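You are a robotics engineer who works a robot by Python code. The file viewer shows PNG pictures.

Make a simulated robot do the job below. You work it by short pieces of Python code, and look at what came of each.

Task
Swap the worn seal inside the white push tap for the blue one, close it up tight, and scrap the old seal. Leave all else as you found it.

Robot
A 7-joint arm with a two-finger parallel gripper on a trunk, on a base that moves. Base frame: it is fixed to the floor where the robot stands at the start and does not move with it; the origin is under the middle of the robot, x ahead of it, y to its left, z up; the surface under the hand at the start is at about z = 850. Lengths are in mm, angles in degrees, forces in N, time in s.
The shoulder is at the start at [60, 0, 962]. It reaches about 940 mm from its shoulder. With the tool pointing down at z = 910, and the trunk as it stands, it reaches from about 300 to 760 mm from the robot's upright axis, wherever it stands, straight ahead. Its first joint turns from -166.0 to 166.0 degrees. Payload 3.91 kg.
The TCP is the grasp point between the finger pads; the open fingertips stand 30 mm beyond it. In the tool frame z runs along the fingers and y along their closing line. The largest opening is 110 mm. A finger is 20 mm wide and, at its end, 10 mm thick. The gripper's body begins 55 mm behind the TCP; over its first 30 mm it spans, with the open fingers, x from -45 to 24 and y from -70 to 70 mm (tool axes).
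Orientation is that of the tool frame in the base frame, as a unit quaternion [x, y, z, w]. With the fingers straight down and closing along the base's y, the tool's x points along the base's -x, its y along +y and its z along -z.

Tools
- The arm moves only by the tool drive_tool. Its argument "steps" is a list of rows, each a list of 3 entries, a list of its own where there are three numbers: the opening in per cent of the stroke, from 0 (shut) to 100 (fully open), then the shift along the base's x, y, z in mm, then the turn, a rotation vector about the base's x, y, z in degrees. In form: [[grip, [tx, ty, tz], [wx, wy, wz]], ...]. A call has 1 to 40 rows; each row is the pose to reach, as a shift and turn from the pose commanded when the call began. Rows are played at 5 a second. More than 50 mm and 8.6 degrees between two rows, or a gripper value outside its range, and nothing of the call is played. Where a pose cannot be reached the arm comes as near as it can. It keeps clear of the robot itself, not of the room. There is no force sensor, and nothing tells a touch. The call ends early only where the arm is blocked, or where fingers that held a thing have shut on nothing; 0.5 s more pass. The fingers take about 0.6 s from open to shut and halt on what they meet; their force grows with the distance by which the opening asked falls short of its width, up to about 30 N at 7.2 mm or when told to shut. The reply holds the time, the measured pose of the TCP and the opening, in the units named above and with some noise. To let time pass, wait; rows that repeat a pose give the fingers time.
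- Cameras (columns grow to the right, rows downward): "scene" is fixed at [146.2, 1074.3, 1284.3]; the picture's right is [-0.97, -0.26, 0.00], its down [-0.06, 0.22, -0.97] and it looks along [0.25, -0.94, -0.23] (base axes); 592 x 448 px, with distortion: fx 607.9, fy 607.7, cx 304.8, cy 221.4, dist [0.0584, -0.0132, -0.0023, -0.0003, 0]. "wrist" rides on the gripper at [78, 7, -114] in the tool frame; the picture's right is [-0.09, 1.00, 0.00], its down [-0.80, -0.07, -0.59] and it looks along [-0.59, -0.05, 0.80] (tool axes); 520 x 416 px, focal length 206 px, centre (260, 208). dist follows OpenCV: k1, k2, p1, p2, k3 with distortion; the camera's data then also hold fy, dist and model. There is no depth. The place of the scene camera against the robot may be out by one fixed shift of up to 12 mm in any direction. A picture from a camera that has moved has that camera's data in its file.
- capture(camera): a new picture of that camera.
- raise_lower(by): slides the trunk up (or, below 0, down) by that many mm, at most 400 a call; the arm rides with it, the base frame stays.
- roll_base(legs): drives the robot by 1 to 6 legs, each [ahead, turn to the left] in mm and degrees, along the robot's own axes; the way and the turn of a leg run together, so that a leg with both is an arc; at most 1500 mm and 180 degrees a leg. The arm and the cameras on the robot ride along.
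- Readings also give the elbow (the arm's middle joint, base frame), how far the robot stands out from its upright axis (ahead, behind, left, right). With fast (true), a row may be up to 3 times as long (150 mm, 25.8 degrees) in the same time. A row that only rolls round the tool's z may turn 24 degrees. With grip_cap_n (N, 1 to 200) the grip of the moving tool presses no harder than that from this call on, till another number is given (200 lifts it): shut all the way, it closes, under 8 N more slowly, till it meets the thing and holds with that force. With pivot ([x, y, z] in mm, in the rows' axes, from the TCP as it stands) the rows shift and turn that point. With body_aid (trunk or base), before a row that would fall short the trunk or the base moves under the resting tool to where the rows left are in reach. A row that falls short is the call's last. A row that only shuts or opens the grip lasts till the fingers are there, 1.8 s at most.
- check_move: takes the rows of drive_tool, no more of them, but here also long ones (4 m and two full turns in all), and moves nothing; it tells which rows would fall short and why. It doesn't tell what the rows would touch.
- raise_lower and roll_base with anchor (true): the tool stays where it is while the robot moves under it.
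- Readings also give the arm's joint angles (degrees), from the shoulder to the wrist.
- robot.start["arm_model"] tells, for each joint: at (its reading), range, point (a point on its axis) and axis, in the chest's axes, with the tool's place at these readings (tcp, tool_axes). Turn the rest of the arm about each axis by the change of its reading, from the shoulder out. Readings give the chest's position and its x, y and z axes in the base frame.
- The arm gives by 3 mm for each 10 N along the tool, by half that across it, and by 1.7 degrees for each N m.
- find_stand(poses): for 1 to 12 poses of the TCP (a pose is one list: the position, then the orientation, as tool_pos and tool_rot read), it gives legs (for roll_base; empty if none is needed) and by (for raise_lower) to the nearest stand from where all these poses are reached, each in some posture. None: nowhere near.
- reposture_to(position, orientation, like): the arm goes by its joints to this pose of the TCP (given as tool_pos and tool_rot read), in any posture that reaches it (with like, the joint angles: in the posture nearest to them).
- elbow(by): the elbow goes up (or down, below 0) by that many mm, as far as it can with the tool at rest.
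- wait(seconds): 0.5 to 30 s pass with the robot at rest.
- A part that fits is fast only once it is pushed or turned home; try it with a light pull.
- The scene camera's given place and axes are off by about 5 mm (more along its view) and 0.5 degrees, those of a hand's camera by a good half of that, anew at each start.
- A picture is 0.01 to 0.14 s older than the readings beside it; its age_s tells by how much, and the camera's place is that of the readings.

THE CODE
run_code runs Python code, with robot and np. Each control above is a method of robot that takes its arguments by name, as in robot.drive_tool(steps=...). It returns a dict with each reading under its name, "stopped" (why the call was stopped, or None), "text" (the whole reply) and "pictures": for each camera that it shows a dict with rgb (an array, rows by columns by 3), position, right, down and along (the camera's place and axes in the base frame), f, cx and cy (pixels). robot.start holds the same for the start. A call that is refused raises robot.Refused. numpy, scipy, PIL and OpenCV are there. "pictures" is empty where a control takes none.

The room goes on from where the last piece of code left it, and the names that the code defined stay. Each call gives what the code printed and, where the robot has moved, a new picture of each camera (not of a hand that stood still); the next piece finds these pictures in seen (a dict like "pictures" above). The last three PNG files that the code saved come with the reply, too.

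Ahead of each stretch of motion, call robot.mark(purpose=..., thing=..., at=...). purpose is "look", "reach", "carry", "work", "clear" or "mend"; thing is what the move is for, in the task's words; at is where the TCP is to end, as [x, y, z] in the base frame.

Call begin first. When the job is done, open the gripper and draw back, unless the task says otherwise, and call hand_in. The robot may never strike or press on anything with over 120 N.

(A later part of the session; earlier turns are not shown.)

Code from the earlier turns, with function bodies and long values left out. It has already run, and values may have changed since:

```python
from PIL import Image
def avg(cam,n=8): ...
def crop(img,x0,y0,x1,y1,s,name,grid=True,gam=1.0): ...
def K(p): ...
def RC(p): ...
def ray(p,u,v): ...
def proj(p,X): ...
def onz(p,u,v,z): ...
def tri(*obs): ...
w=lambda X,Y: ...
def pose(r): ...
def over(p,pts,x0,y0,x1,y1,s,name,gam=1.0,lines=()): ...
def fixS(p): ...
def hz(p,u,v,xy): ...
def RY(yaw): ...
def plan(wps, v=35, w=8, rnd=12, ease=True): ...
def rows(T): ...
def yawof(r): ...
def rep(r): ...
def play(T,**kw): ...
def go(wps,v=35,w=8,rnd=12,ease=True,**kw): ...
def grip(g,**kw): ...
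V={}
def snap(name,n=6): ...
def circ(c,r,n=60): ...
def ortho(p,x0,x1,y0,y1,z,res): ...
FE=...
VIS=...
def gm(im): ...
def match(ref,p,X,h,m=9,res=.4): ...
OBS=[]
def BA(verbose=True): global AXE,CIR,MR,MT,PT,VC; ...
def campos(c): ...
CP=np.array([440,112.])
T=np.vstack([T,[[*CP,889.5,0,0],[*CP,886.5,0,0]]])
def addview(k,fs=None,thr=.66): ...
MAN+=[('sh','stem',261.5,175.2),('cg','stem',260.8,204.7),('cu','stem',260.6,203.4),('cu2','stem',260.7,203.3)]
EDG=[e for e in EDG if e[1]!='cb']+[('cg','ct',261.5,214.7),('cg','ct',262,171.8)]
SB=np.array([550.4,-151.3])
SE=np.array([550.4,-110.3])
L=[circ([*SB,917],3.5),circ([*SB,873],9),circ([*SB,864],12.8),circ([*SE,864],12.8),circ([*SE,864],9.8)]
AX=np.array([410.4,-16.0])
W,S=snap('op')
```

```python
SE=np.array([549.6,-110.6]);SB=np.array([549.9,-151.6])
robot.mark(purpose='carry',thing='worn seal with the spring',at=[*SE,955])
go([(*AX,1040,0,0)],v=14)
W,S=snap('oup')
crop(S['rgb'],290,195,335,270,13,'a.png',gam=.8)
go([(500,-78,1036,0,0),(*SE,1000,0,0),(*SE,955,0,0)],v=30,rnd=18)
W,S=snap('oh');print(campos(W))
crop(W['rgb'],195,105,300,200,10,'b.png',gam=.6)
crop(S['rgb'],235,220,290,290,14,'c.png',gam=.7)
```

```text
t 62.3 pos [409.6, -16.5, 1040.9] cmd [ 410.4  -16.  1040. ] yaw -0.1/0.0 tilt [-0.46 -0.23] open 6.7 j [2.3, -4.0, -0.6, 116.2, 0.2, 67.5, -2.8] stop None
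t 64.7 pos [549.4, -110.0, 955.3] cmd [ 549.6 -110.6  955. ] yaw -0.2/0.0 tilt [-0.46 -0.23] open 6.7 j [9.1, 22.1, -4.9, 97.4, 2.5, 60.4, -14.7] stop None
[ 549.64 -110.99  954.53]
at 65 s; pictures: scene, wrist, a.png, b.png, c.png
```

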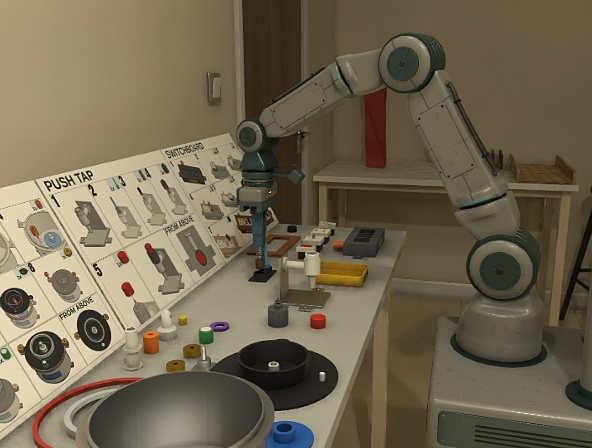

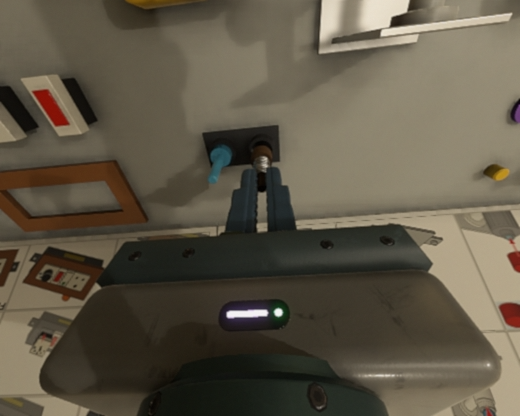

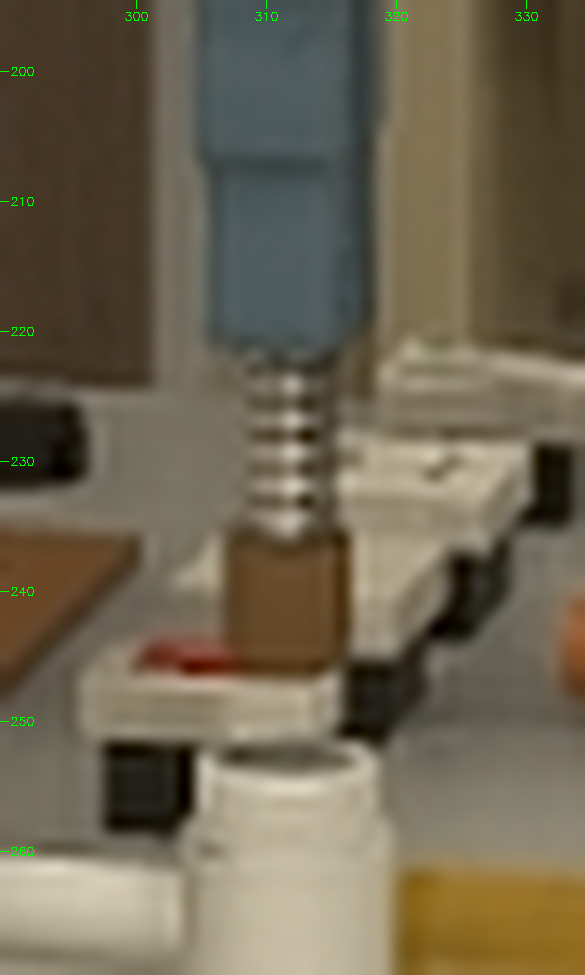

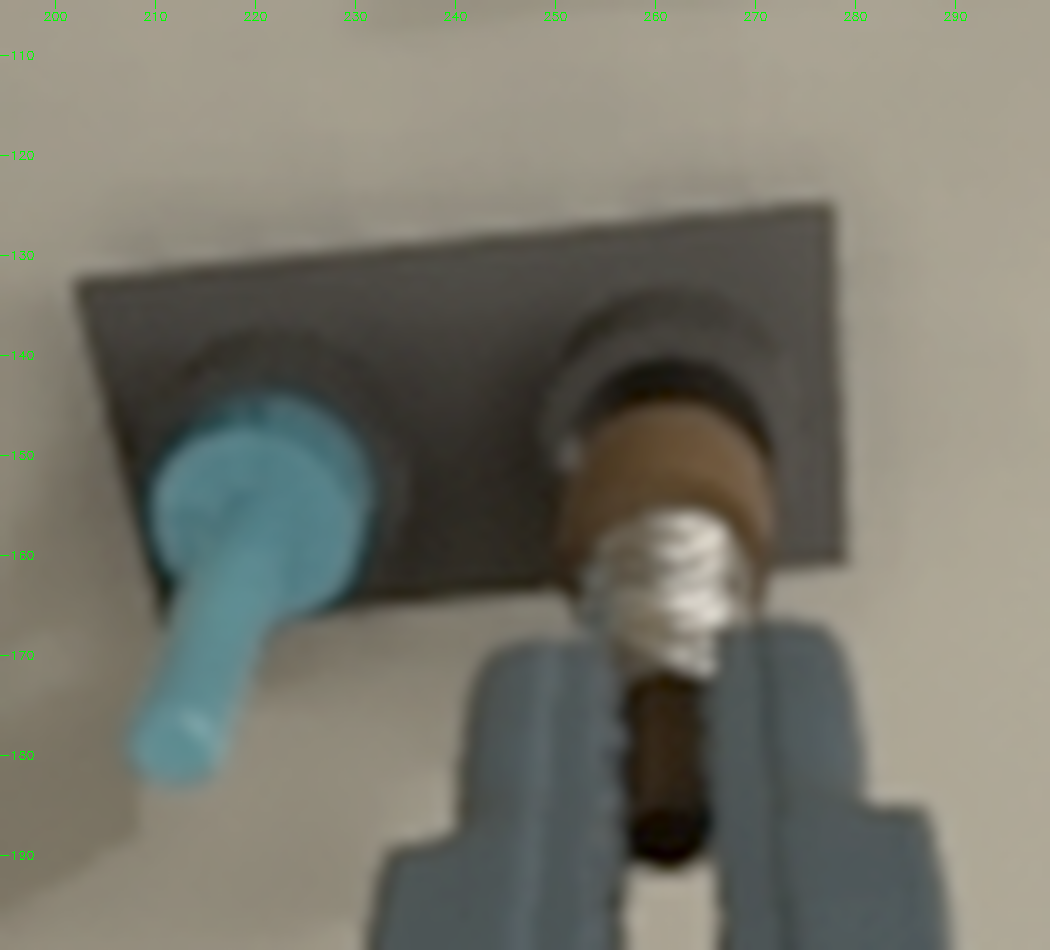

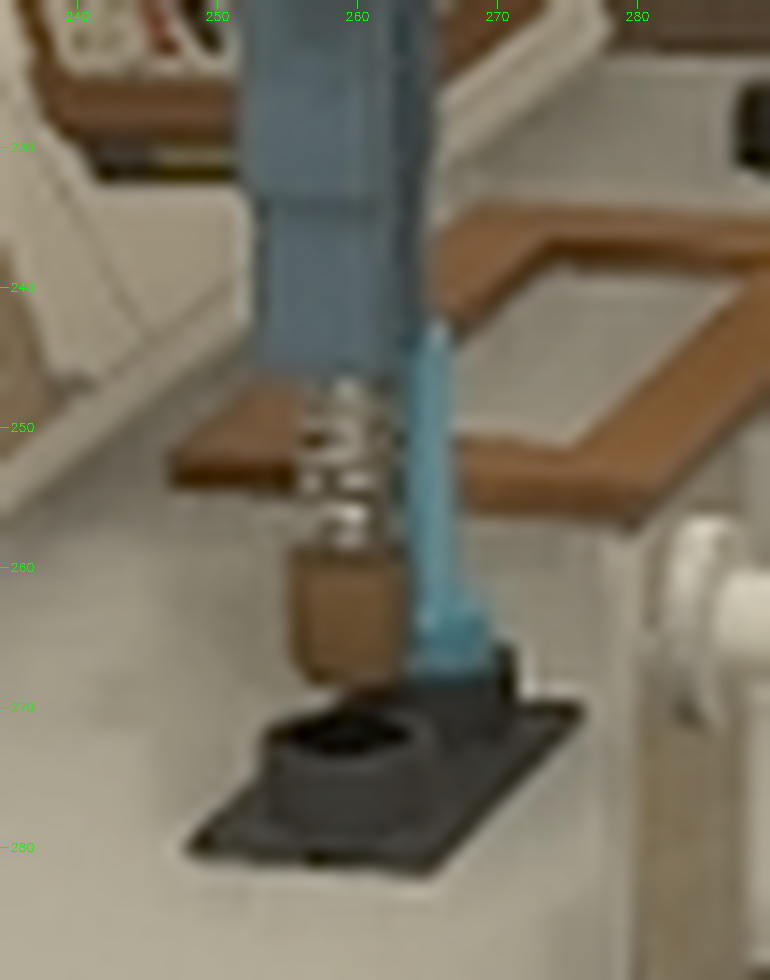

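```python
addview('oh')
MAN+=[('oh','blue',211.9,179.2),('oh','seal',220.2,157)]
BA(False);print(VC['oh']['tp'],PT['blue'],PT['seal'])
robot.mark(purpose='carry',thing='worn seal with the spring',at=[*SE,933.5])
go([(*SE,933.5,0,0)],v=7)
W,S=snap('od');print(campos(W))
crop(W['rgb'],195,115,300,210,10,'b.png',gam=.6)
crop(S['rgb'],235,220,290,290,14,'c.png',gam=.7)
```

```text
oh [('hc1', [0.3, 0.3], 0.83), ('hc2', [-0.6, 1.2], 0.78), ('sw', [0.9, 0.9], 0.75), ('fr', [0.6, 1.5], 0.8)]
rms 0.4583941243074119 mount [ 0.89  0.21  0.07 -0.31 -0.5   0.09 -0.3 ] axis [410.37 -16.31] sd [0.42 0.3  2.5  0.07 0.09 0.11 0.37 0.25 0.25]
[ 549.31 -110.65  955.31] [ 550.45 -151.88  916.77] [ 550.4  -151.7   872.31]
t 66.0 pos [549.4, -110.6, 935.1] cmd [ 549.6 -110.6  933.5] yaw -0.2/0.0 tilt [-0.46 -0.23] open 6.7 j [9.1, 23.5, -4.8, 99.0, 2.6, 57.3, -14.8] stop None
[ 550.89 -112.37  934.64]
at 66 s; pictures: scene, wrist, b.png, c.png
```

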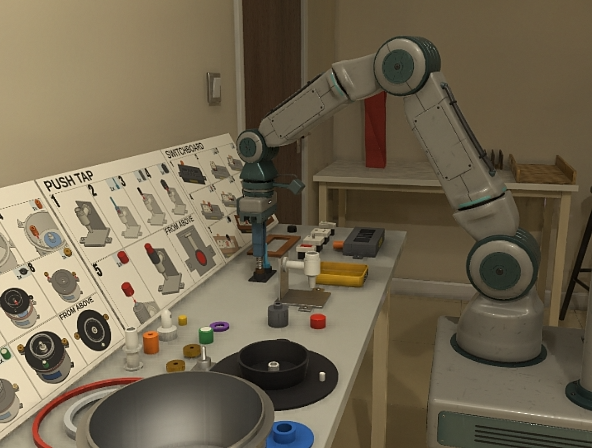

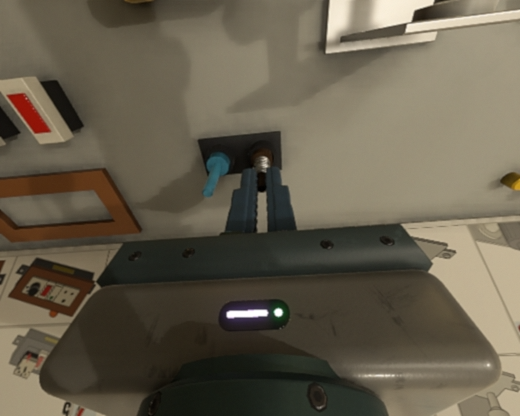

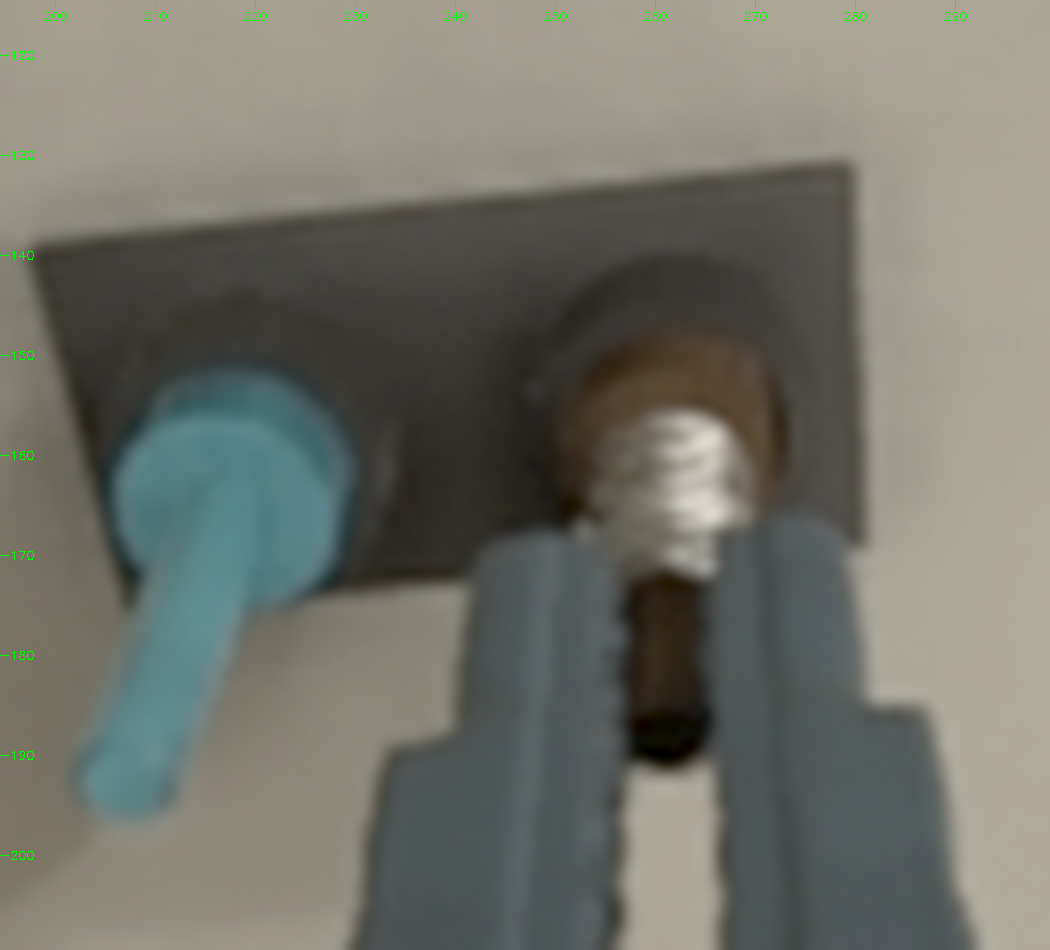

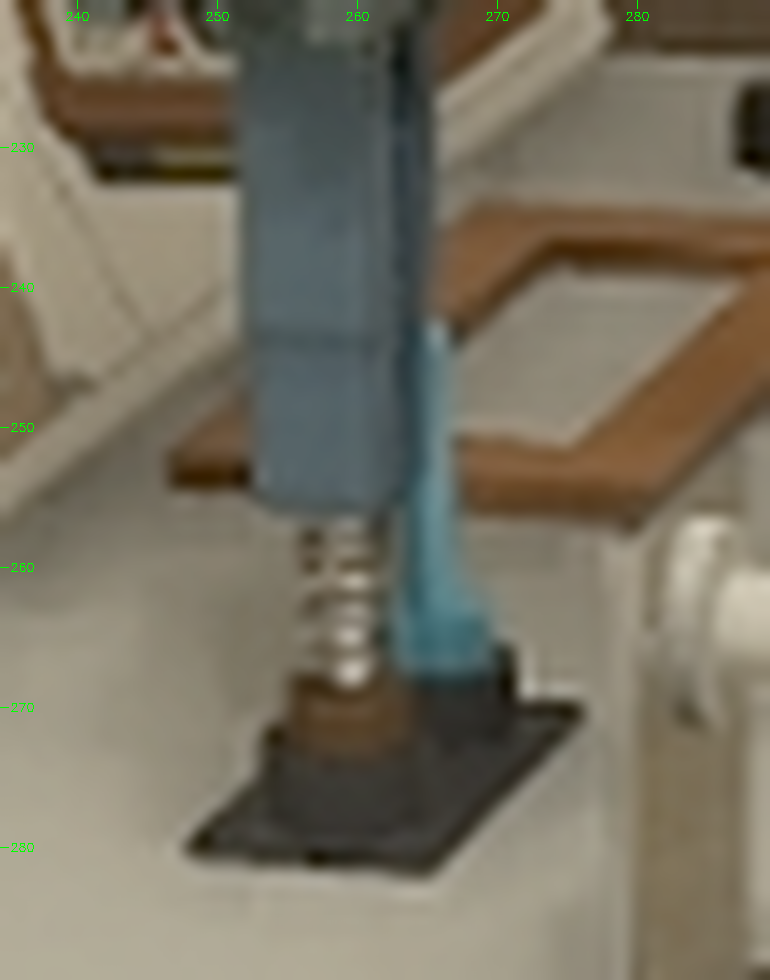

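```python
SB=np.array([550.2,-151.6])
robot.mark(purpose='clear',thing='worn seal',at=[*SE,956])
grip(20)
snap('orel',4)
robot.mark(purpose='reach',thing='blue seal',at=[*SB,926])
go([(*SE,960,0,20),(*SB,960,0,20),(*SB,926,0,20)],v=14,rnd=5)
W,S=snap('npre')
grip(0)
W,S=snap('ng');print(campos(W))
Image.fromarray(np.hstack([crop(V[k][0]['rgb'],235,130,330,220,7,None,gam=.6) for k in('npre','ng')])).save('b.png')
crop(S['rgb'],235,220,290,290,14,'c.png',gam=.7)
```

```text
t 66.5 pos [549.6, -110.8, 933.8] cmd [ 549.6 -110.6  933.5] yaw -0.2/0.0 tilt [-0.46 -0.11] open 19.6 j [9.1, 23.6, -4.8, 99.1, 2.5, 57.2, -14.7] stop None
t 68.9 pos [550.1, -151.9, 925.5] cmd [ 550.2 -151.6  926. ] yaw -0.1/0.0 tilt [-0.46 -0.23] open 19.6 j [13.1, 25.6, -5.6, 97.1, 3.2, 57.2, -19.7] stop None
t 69.9 pos [550.0, -152.0, 925.5] cmd [ 550.2 -151.6  926. ] yaw -0.2/0.0 tilt [-0.46 -0.11] open 6.6 j [13.1, 25.6, -5.6, 97.1, 3.2, 57.1, -19.7] stop None
[ 551.68 -151.85  926.39]
at 70 s; pictures: scene, wrist, b.png, c.png
```

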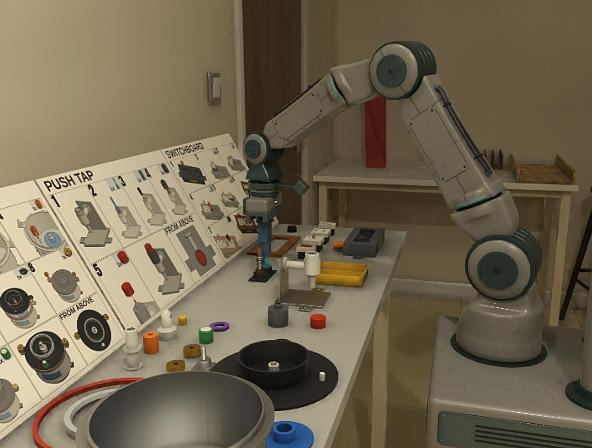

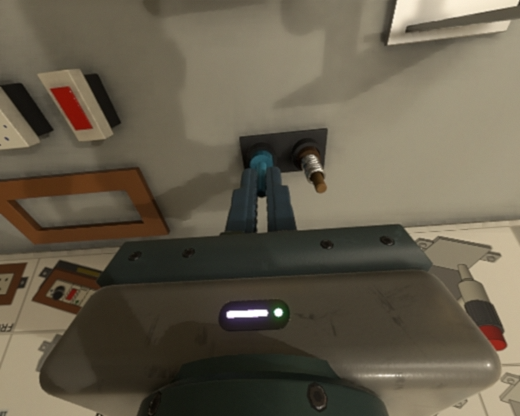

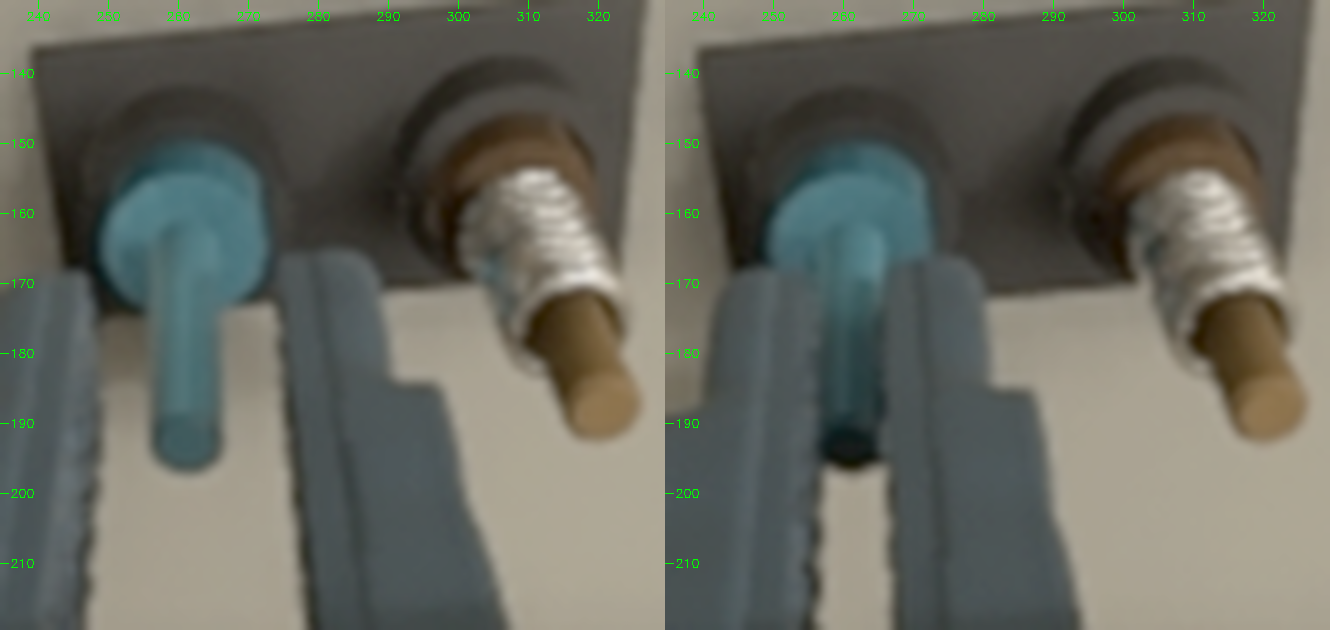

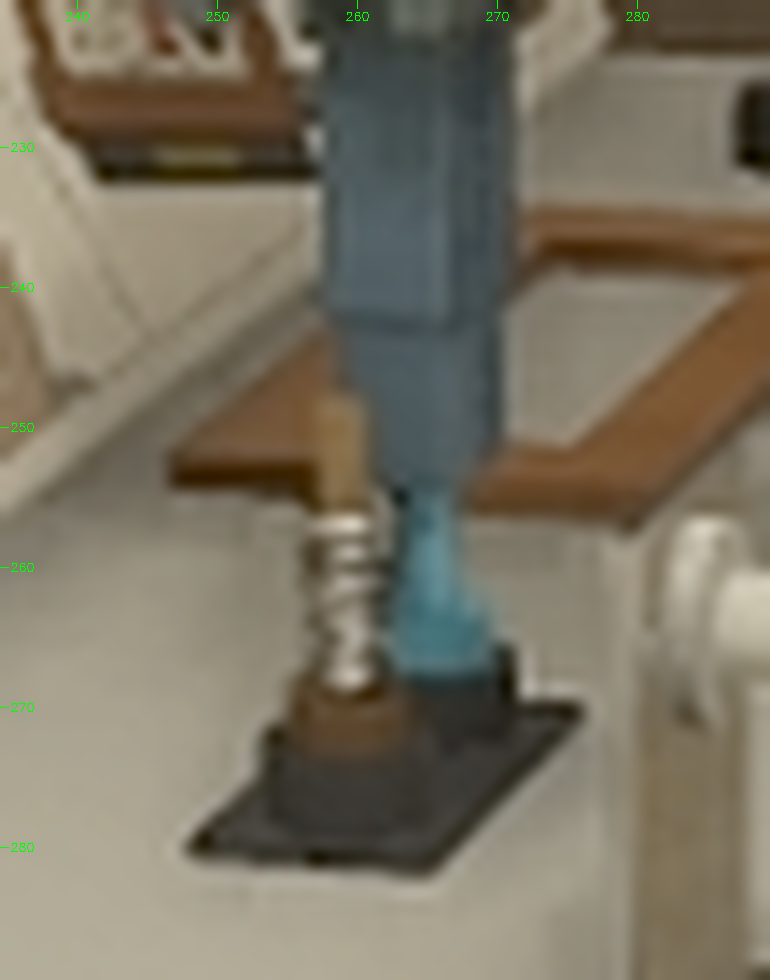

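```python
robot.mark(purpose='carry',thing='blue seal',at=[*AX,1026])
T0_=plan([(*SB,985,0,0),(505,-115,1040,0,0),(*AX,1042,0,0),(*AX,1026,0,0)],v=28,rnd=12)
T=np.vstack([[[*SB,930,0,0]],T0_]); r=play(T)
W,S=snap('nh');print(campos(W))
addview('nh');addview('ng');addview('oup');BA(False);print(VC['nh']['tp'],VC['ng']['tp'],VC['oup']['tp'])
c=VC['nh']
L=[circ([*AXE,945],10.4),circ([*AXE,952],9.3),circ([*AXE,972.5],9.3)]
over(c,[],230,115,295,205,11,'b.png',.7,L)
Image.fromarray(np.hstack([crop(V[k][1]['rgb'],290,210,335,275,13,None,gam=.8) for k in('oup','nh')])).save('c.png')
```

```text
t 73.1 pos [411.0, -14.5, 1025.9] cmd [ 410.4  -16.  1026. ] yaw -0.1/0.0 tilt [0.   0.11] open 6.6 j [2.7, -3.0, 0.3, 117.7, -0.1, 65.4, -2.3] stop None
[ 413.36  -16.22 1025.85]
nh [('tab', [1.2, 0.3], 0.94), ('dtab', [0.9, 0.0], 0.97), ('stab', [1.2, -0.3], 0.91), ('hc1', [1.2, 0.0], 0.98), ('hc2', [0.9, -0.3], 0.93), ('purple', [0.9, 0.0], 0.97), ('sw', [1.5, -0.3], 0.97), ('fr', [1.2, -0.3], 0.98), ('pc', [1.2, 0.0], 0.97)]
ng [('hc1', [0.0, -0.6], 0.8), ('hc2', [-0.9, 1.5], 0.75), ('sw', [0.9, 0.6], 0.67), ('fr', [-0.9, 1.5], 0.77)]
oup [('tab', [0.6, 0.9], 0.95), ('dtab', [0.6, 0.6], 0.97), ('stab', [0.9, 0.6], 0.93), ('hc1', [0.9, 0.6], 0.99), ('hc2', [0.6, 0.0], 0.89), ('purple', [0.6, 0.9], 0.97), ('sw', [0.9, 0.6], 0.97), ('fr', [0.9, 0.6], 0.98), ('pc', [0.6, 0.9], 0.97)]
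rms 0.47775280722006574 mount [ 1.02  0.26  0.07 -0.28 -0.49  0.09 -0.19] axis [410.41 -16.3 ] sd [0.39 0.27 2.5  0.07 0.07 0.09 0.35 0.25 0.25]
[ 411.42  -15.2  1025.71] [ 550.53 -151.94  926.33] [ 409.99  -16.93 1040.5 ]
at 73 s; pictures: scene, wrist, b.png, c.png
```

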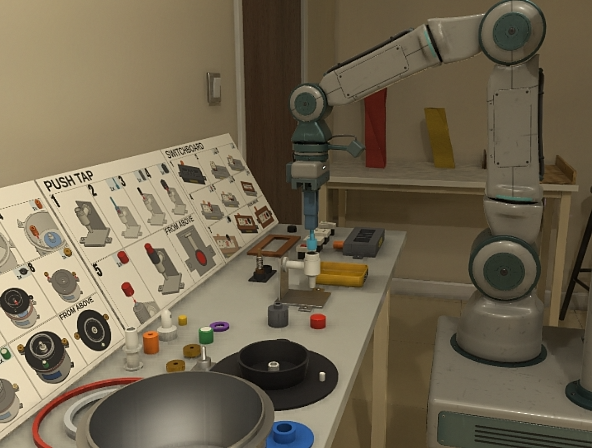

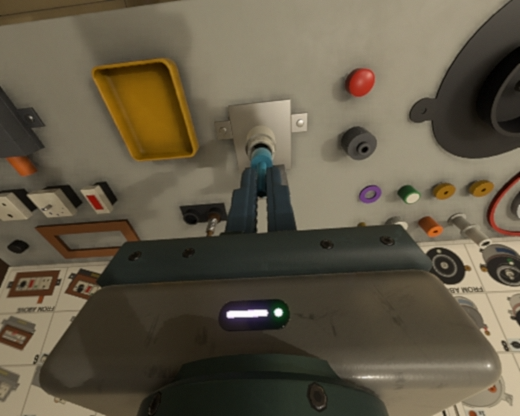

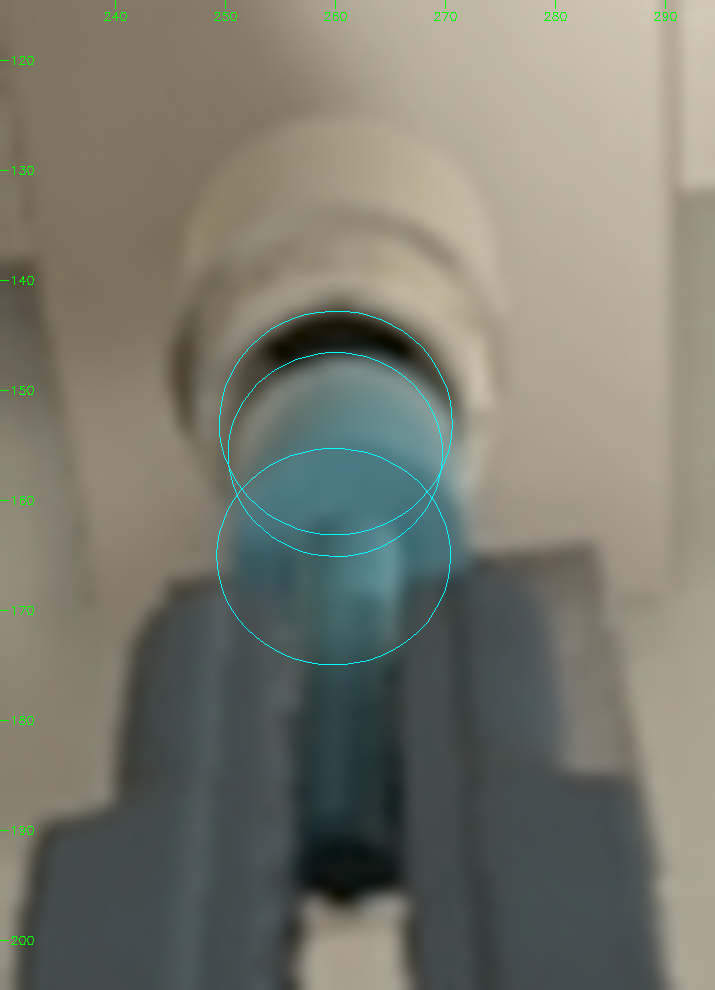

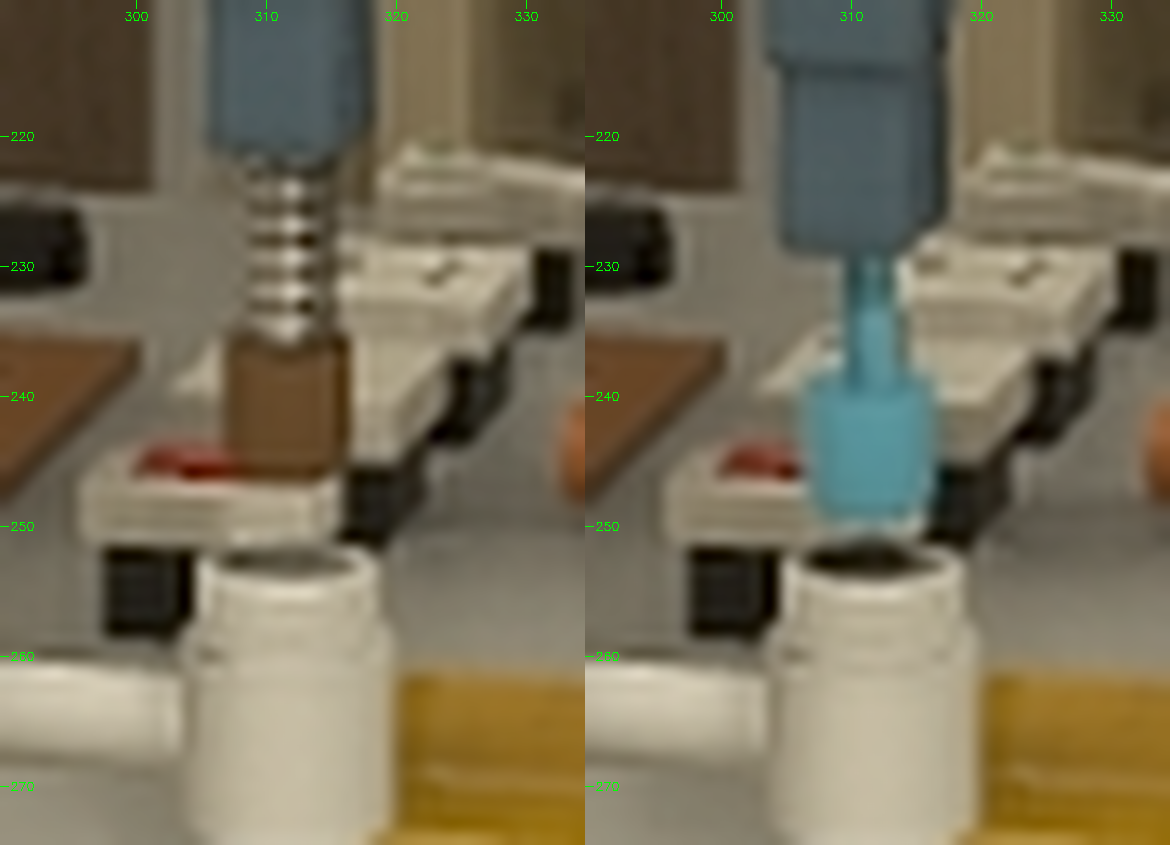

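```python
A2=np.array([409.9,-16.8])
robot.mark(purpose='carry',thing='blue seal',at=[*A2,982])
r=play([[*A2,1024,0,0],[*A2,1021,0,0],[*A2,1017,0,0],[*A2,1013,0,0]])
W,S=snap('ni',4);print(campos(W))
if (r['tool_pos'][2]+campos(W)[2])/2<1015.3:
    A2=np.array([410.1,-16.5])
    r=go([(*A2,982,0,0)],v=8)
    W,S=snap('ns');print(campos(W))
ks=[k for k in('ni','ns') if k in V]
Image.fromarray(np.hstack([crop(V[k][0]['rgb'],230,125,295,215,9,None,gam=.7) for k in ks])).save('b.png')
Image.fromarray(np.hstack([crop(V[k][1]['rgb'],290,210,335,275,13,None,gam=.8) for k in ks])).save('c.png')
```

```text
t 74.1 pos [410.3, -16.9, 1014.3] cmd [ 409.9  -16.8 1013. ] yaw -0.1/0.0 tilt [-0.11  0.  ] open 6.6 j [2.9, -2.6, 0.1, 119.3, 0.0, 63.3, -2.7] stop None
[ 410.33  -17.41 1014.17]
t 75.6 pos [410.3, -15.6, 984.3] cmd [410.1 -16.5 982. ] yaw -0.1/0.0 tilt [-0.11  0.  ] open 6.6 j [2.8, -0.7, 0.2, 122.6, 0.0, 58.0, -2.5] stop None
[409.65 -16.2  983.28]
at 76 s; pictures: scene, wrist, b.png, c.png
```

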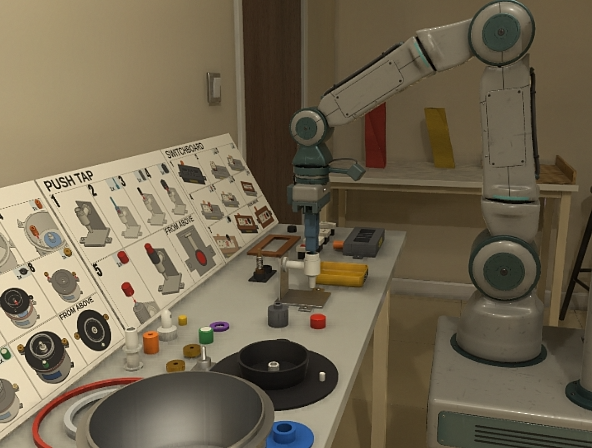

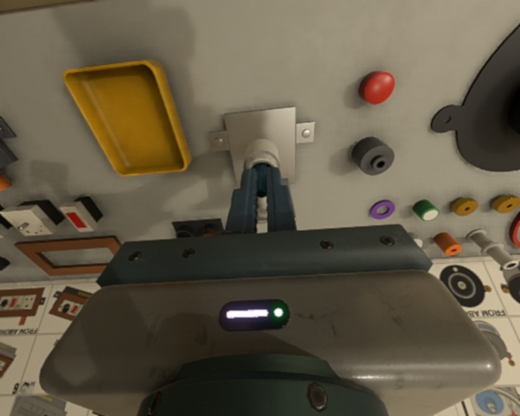

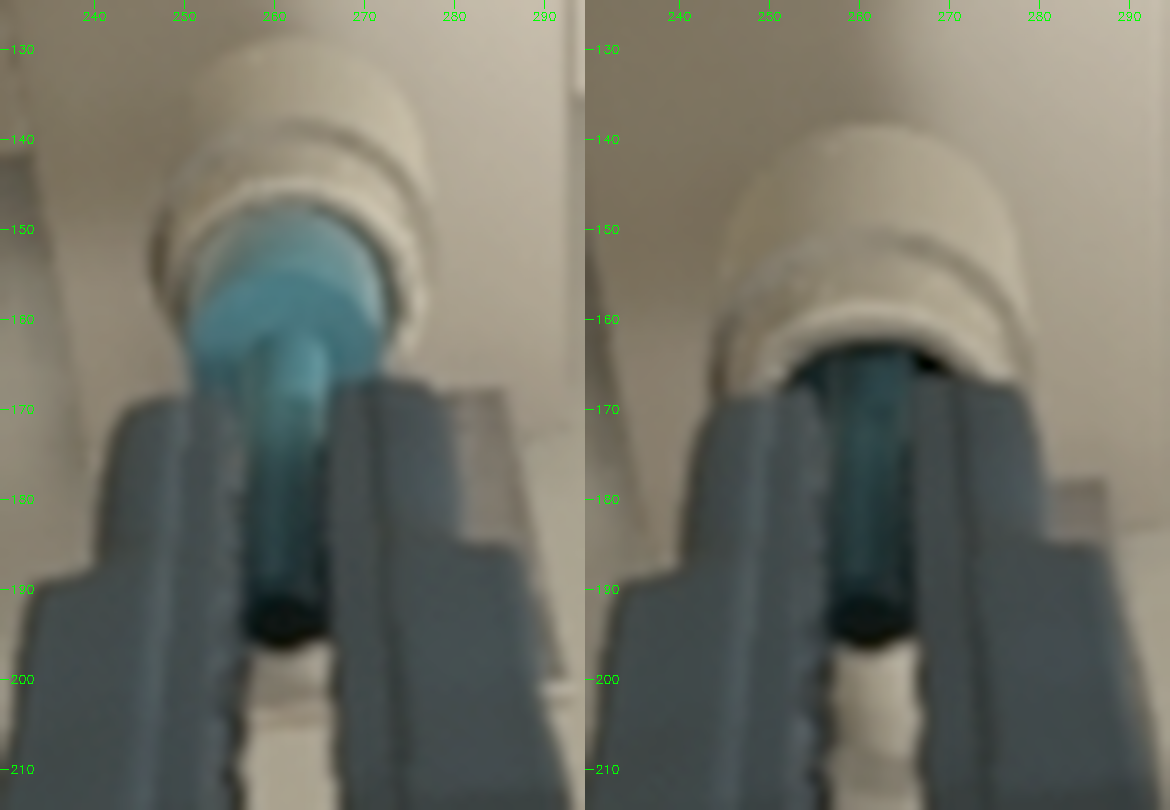

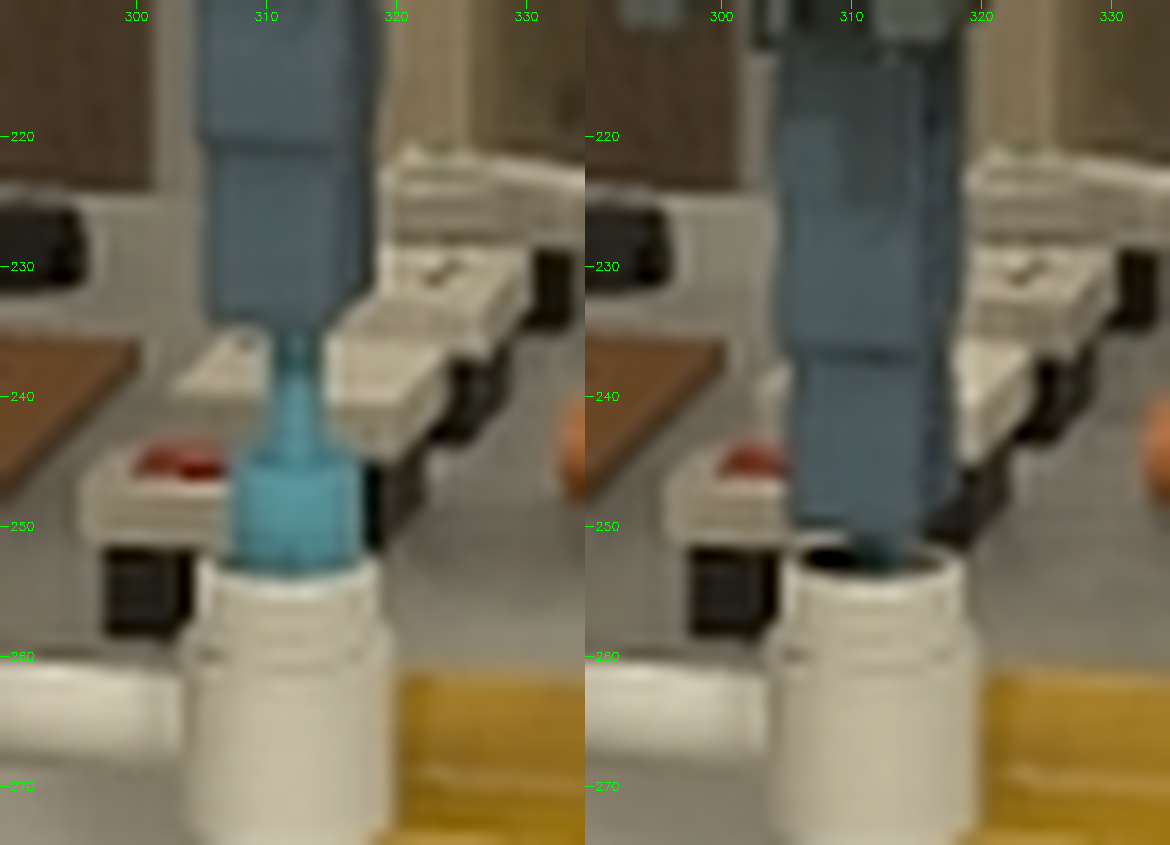

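```python
c=VC['ng'];print('old stem',onz(c,320.3,187.8,916.8),'spring',onz(c,316.2,176.6,901))
robot.mark(purpose='clear',thing='blue seal',at=[*AX,1012])
grip(22)
go([(*AX,1012,0,24)],v=20)
W,S=snap('nfree');addview('nfree')
Image.fromarray(np.hstack([crop(V[k][0]['rgb'],235,125,290,195,6,None,gam=.7) for k in('sh','nfree')]+[crop(V[k][1]['rgb'],295,215,330,285,6,None,gam=.8) for k in('sh','nfree')])).save('a.png')
SP=onz(c,316.2,176.6,901)[:2]
assert np.linalg.norm(SP-SE)<3
robot.mark(purpose='reach',thing='spring of the push tap',at=[*SP,920])
go([(470,-57,1014,0,26),(*SP,975,0,27),(*SP,920,0,27)],v=30,rnd=14)
W,S=snap('spre');print(campos(W))
crop(W['rgb'],225,130,300,220,11,'b.png',gam=.6)
crop(S['rgb'],235,220,335,290,11,'c.png',gam=.7)
```

```text
old stem [ 550.02 -110.62  916.8 ] spring [ 549.96 -110.07  901.  ]
t 76.1 pos [409.9, -15.9, 983.0] cmd [410.1 -16.5 982. ] yaw -0.1/0.0 tilt [-0.11  0.  ] open 21.8 j [2.8, -0.6, 0.2, 122.8, 0.0, 57.8, -2.5] stop None
t 77.3 pos [408.7, -16.7, 1012.3] cmd [ 410.4  -16.  1012. ] yaw -0.1/0.0 tilt [-0.11  0.  ] open 24.9 j [2.8, -2.6, 0.2, 119.5, 0.0, 62.9, -2.4] stop None
nfree [('tab', [-0.9, -0.6], 0.96), ('dtab', [-0.9, -0.9], 0.96), ('stab', [-0.9, 0.0], 0.91), ('hc1', [-1.8, 0.0], 0.97), ('hc2', [-3.9, -3.9], 0.19), ('purple', [-1.2, -0.9], 0.97), ('sw', [-1.2, 0.0], 0.97), ('fr', [-1.5, 0.3], 0.97), ('pc', [-0.6, -0.6], 0.97)]
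t 79.7 pos [549.6, -111.3, 920.5] cmd [ 549.96 -110.07  920.  ] yaw -0.2/0.0 tilt [ 0.23 -0.  ] open 27.5 j [9.7, 24.6, -3.9, 100.0, 2.0, 55.7, -14.3] stop None
[ 549.96 -110.99  919.33]
at 80 s; pictures: scene, wrist, a.png, b.png, c.png
```

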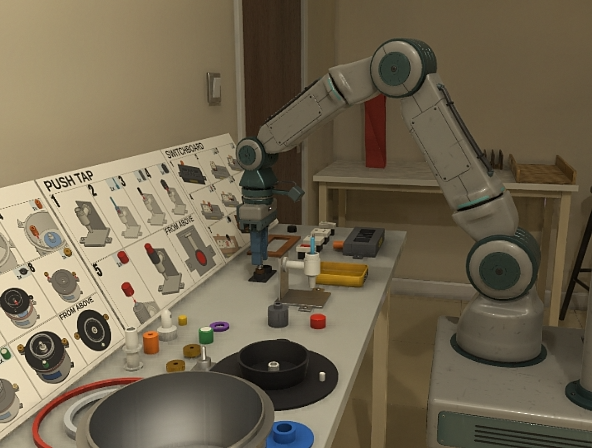

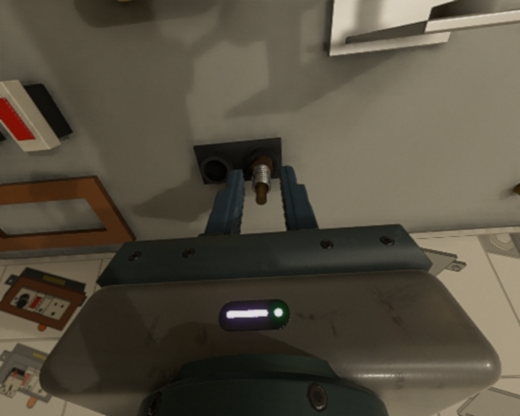

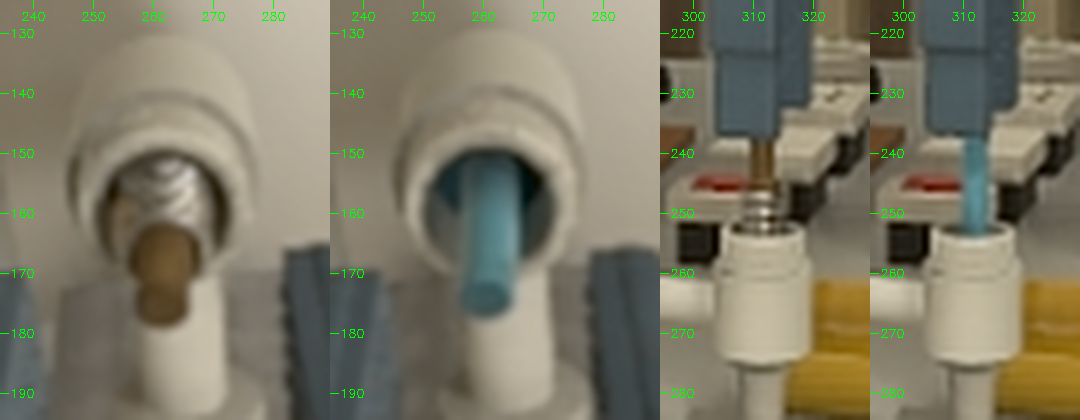

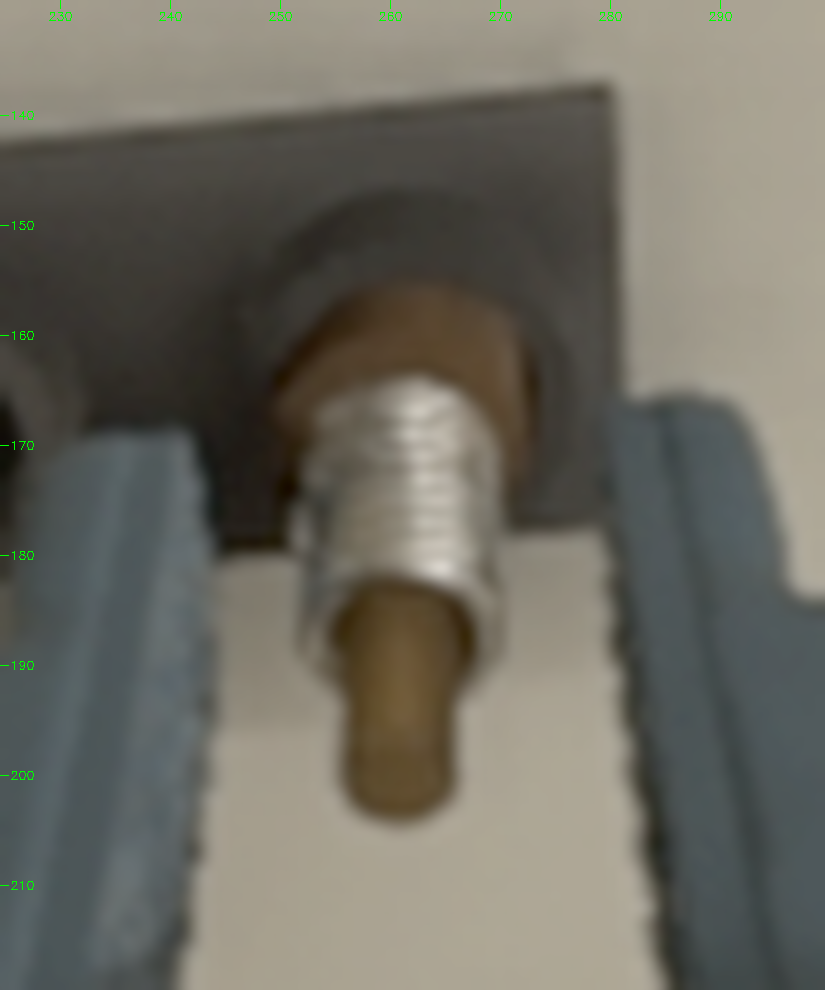

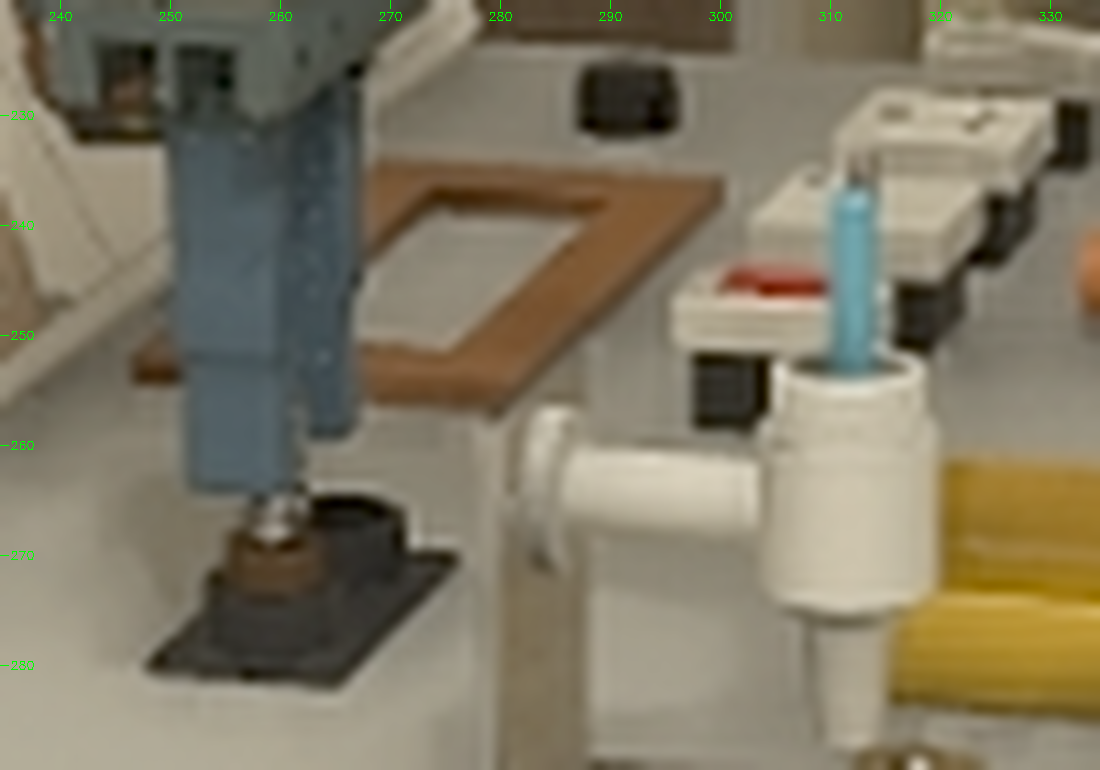

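```python
grip(0,grip_cap_n=12)
W,S=snap('sg')
robot.mark(purpose='carry',thing='spring of the push tap',at=[409.4,-17,1028])
go([(*SP,974,0,0)],v=13)
W,S=snap('sup')
Image.fromarray(np.hstack([crop(V[k][0]['rgb'],230,125,295,215,9,None,gam=.7) for k in ('sg','sup')])).save('b.png')
crop(S['rgb'],235,210,335,290,11,'c.png',gam=.7)
```

```text
t 81.0 pos [549.5, -110.6, 919.6] cmd [ 549.96 -110.07  920.  ] yaw -0.2/0.0 tilt [ 0.11 -0.  ] open 14.0 j [9.7, 24.6, -3.9, 99.8, 2.0, 55.8, -14.3] stop None
t 82.4 pos [549.1, -110.0, 974.8] cmd [ 549.96 -110.07  974.  ] yaw -0.2/0.0 tilt [0.11 0.11] open 14.0 j [9.5, 21.2, -4.0, 95.4, 1.7, 63.6, -13.9] stop None
at 82 s; pictures: scene, wrist, b.png, c.png
```

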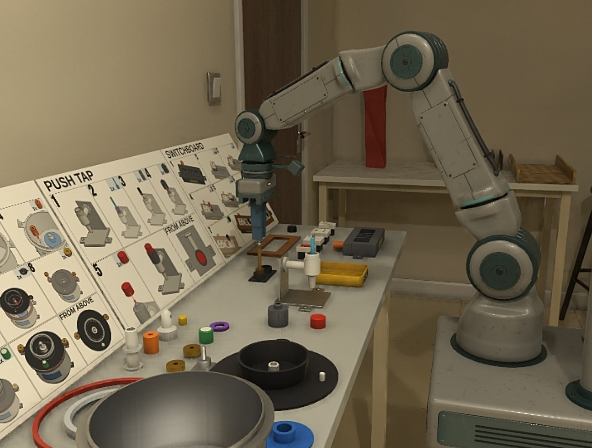

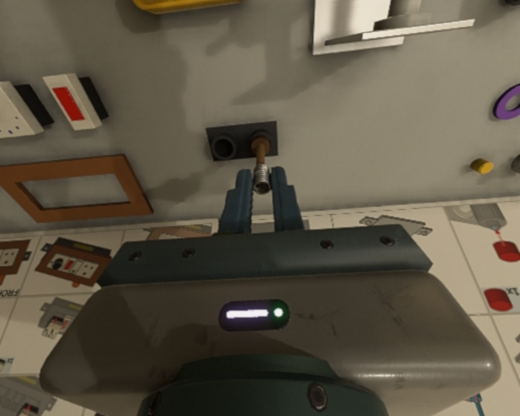

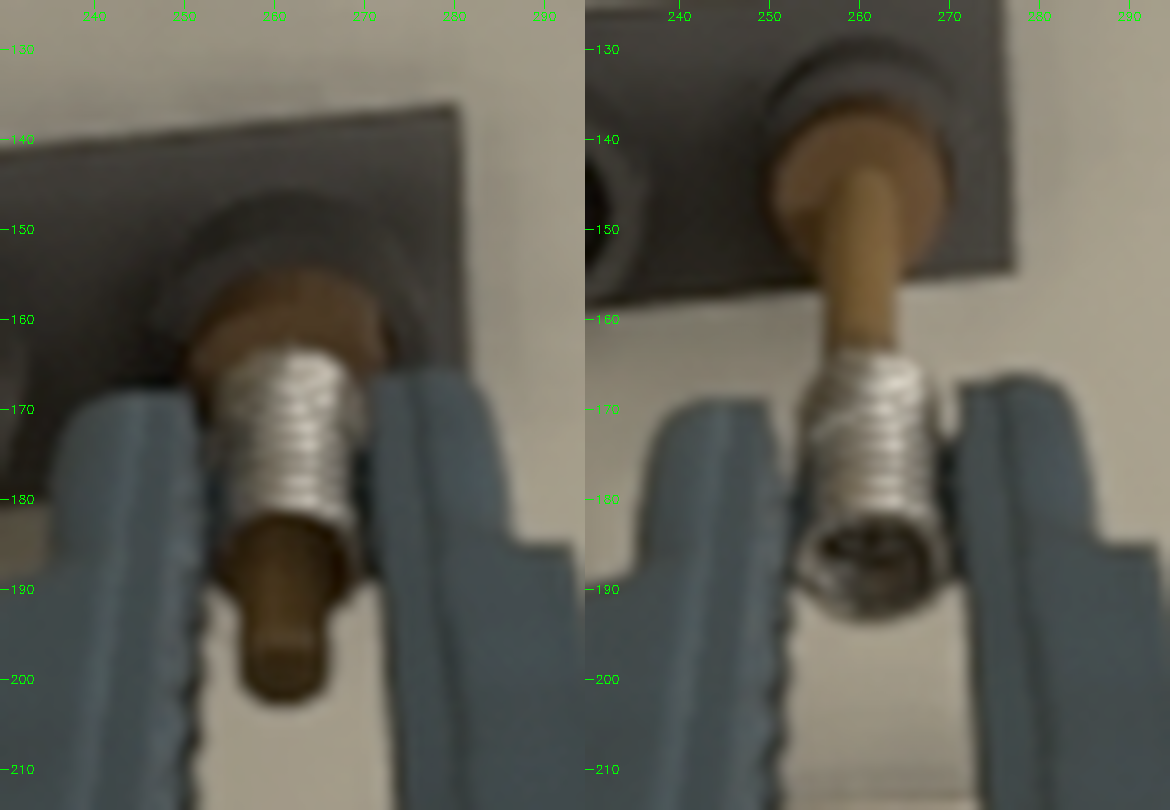

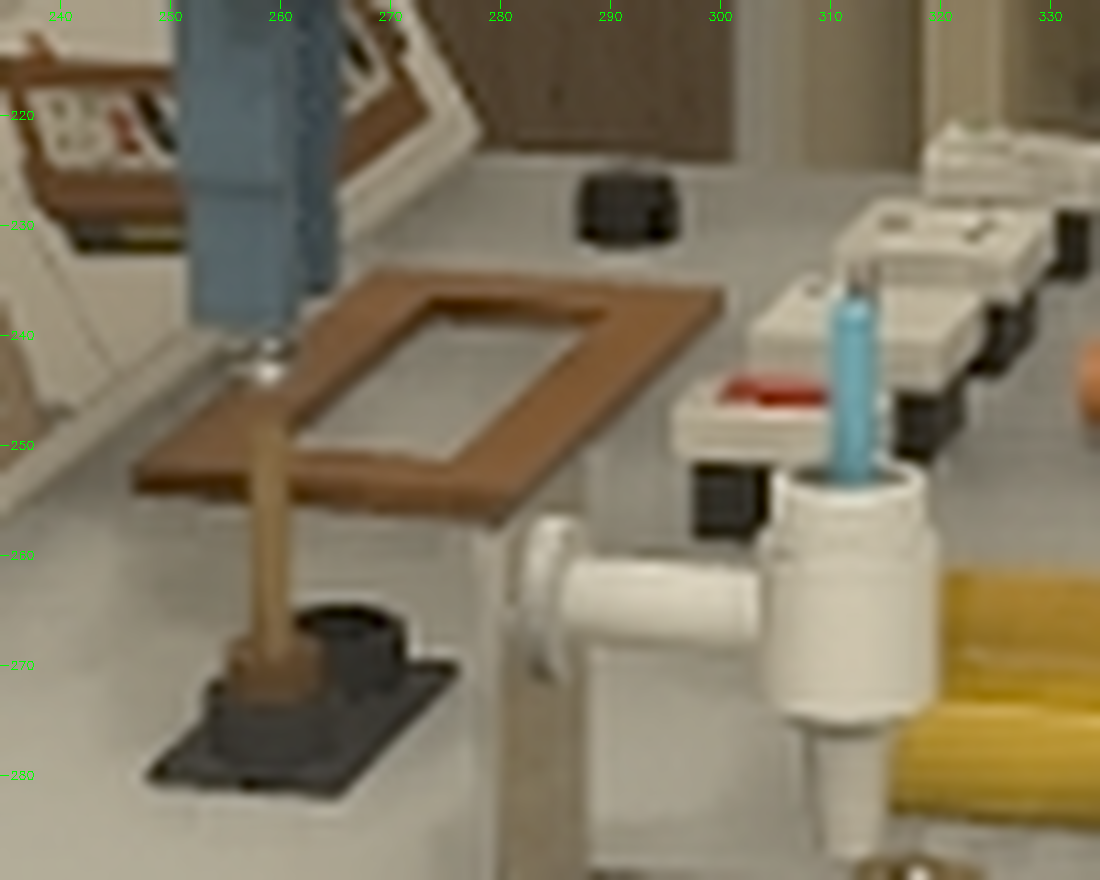

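```python
A3=np.array([409.2,-17.0])
robot.mark(purpose='carry',thing='spring of the push tap',at=[*A3,1028])
go([(505,-81,1040,0,0),(*A3,1044,0,0),(*A3,1028,0,0)],v=28,rnd=10)
W,S=snap('sph');print(campos(W))
addview('sph');BA(False);print(VC['sph']['tp'],VC['nfree']['tp'])
print('blue stem',onz(VC['nfree'],260.4,174.2,974.8))
c=VC['sph']
print('spring top',onz(c,261.2,186.8,c['tp'][2]-19))
st_=onz(VC['nfree'],260.4,174.2,974.8)[:2]
L=[circ([*AXE,945],10.4),circ([*st_,c['tp'][2]-47.5],7),circ([*st_,c['tp'][2]-19],7)]
over(c,[],230,125,295,205,12,'b.png',.7,L)
crop(S['rgb'],295,215,330,265,18,'c.png',gam=.8)
```

```text
t 84.8 pos [409.2, -17.8, 1027.1] cmd [ 409.2  -17.  1028. ] yaw -0.2/0.0 tilt [ 0.23 -0.  ] open 14.0 j [2.9, -3.4, -0.1, 117.8, 0.0, 65.7, -2.8] stop None
[ 408.02  -18.31 1026.96]
sph [('tab', [-0.3, 0.0], 0.96), ('dtab', [0.0, -0.3], 0.97), ('stab', [-0.6, -0.6], 0.91), ('hc1', [-0.6, -0.3], 0.99), ('hc2', [-1.2, -1.2], 0.47), ('purple', [-0.3, -0.6], 0.97), ('sw', [-0.6, -0.3], 0.98), ('fr', [-0.9, -0.3], 0.99), ('pc', [0.0, 0.0], 0.97)]
rms 0.46871951810688706 mount [ 1.05  0.3   0.04 -0.28 -0.49  0.08 -0.19] axis [410.39 -16.32] sd [0.39 0.27 2.5  0.07 0.07 0.09 0.35 0.25 0.24]
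[ 408.69  -17.99 1027.04] [ 409.8   -16.32 1012.81]
blue stem [409.67 -16.84 974.8 ]
spring top [ 408.97  -17.89 1008.04]
at 85 s; pictures: scene, wrist, b.png, c.png
```

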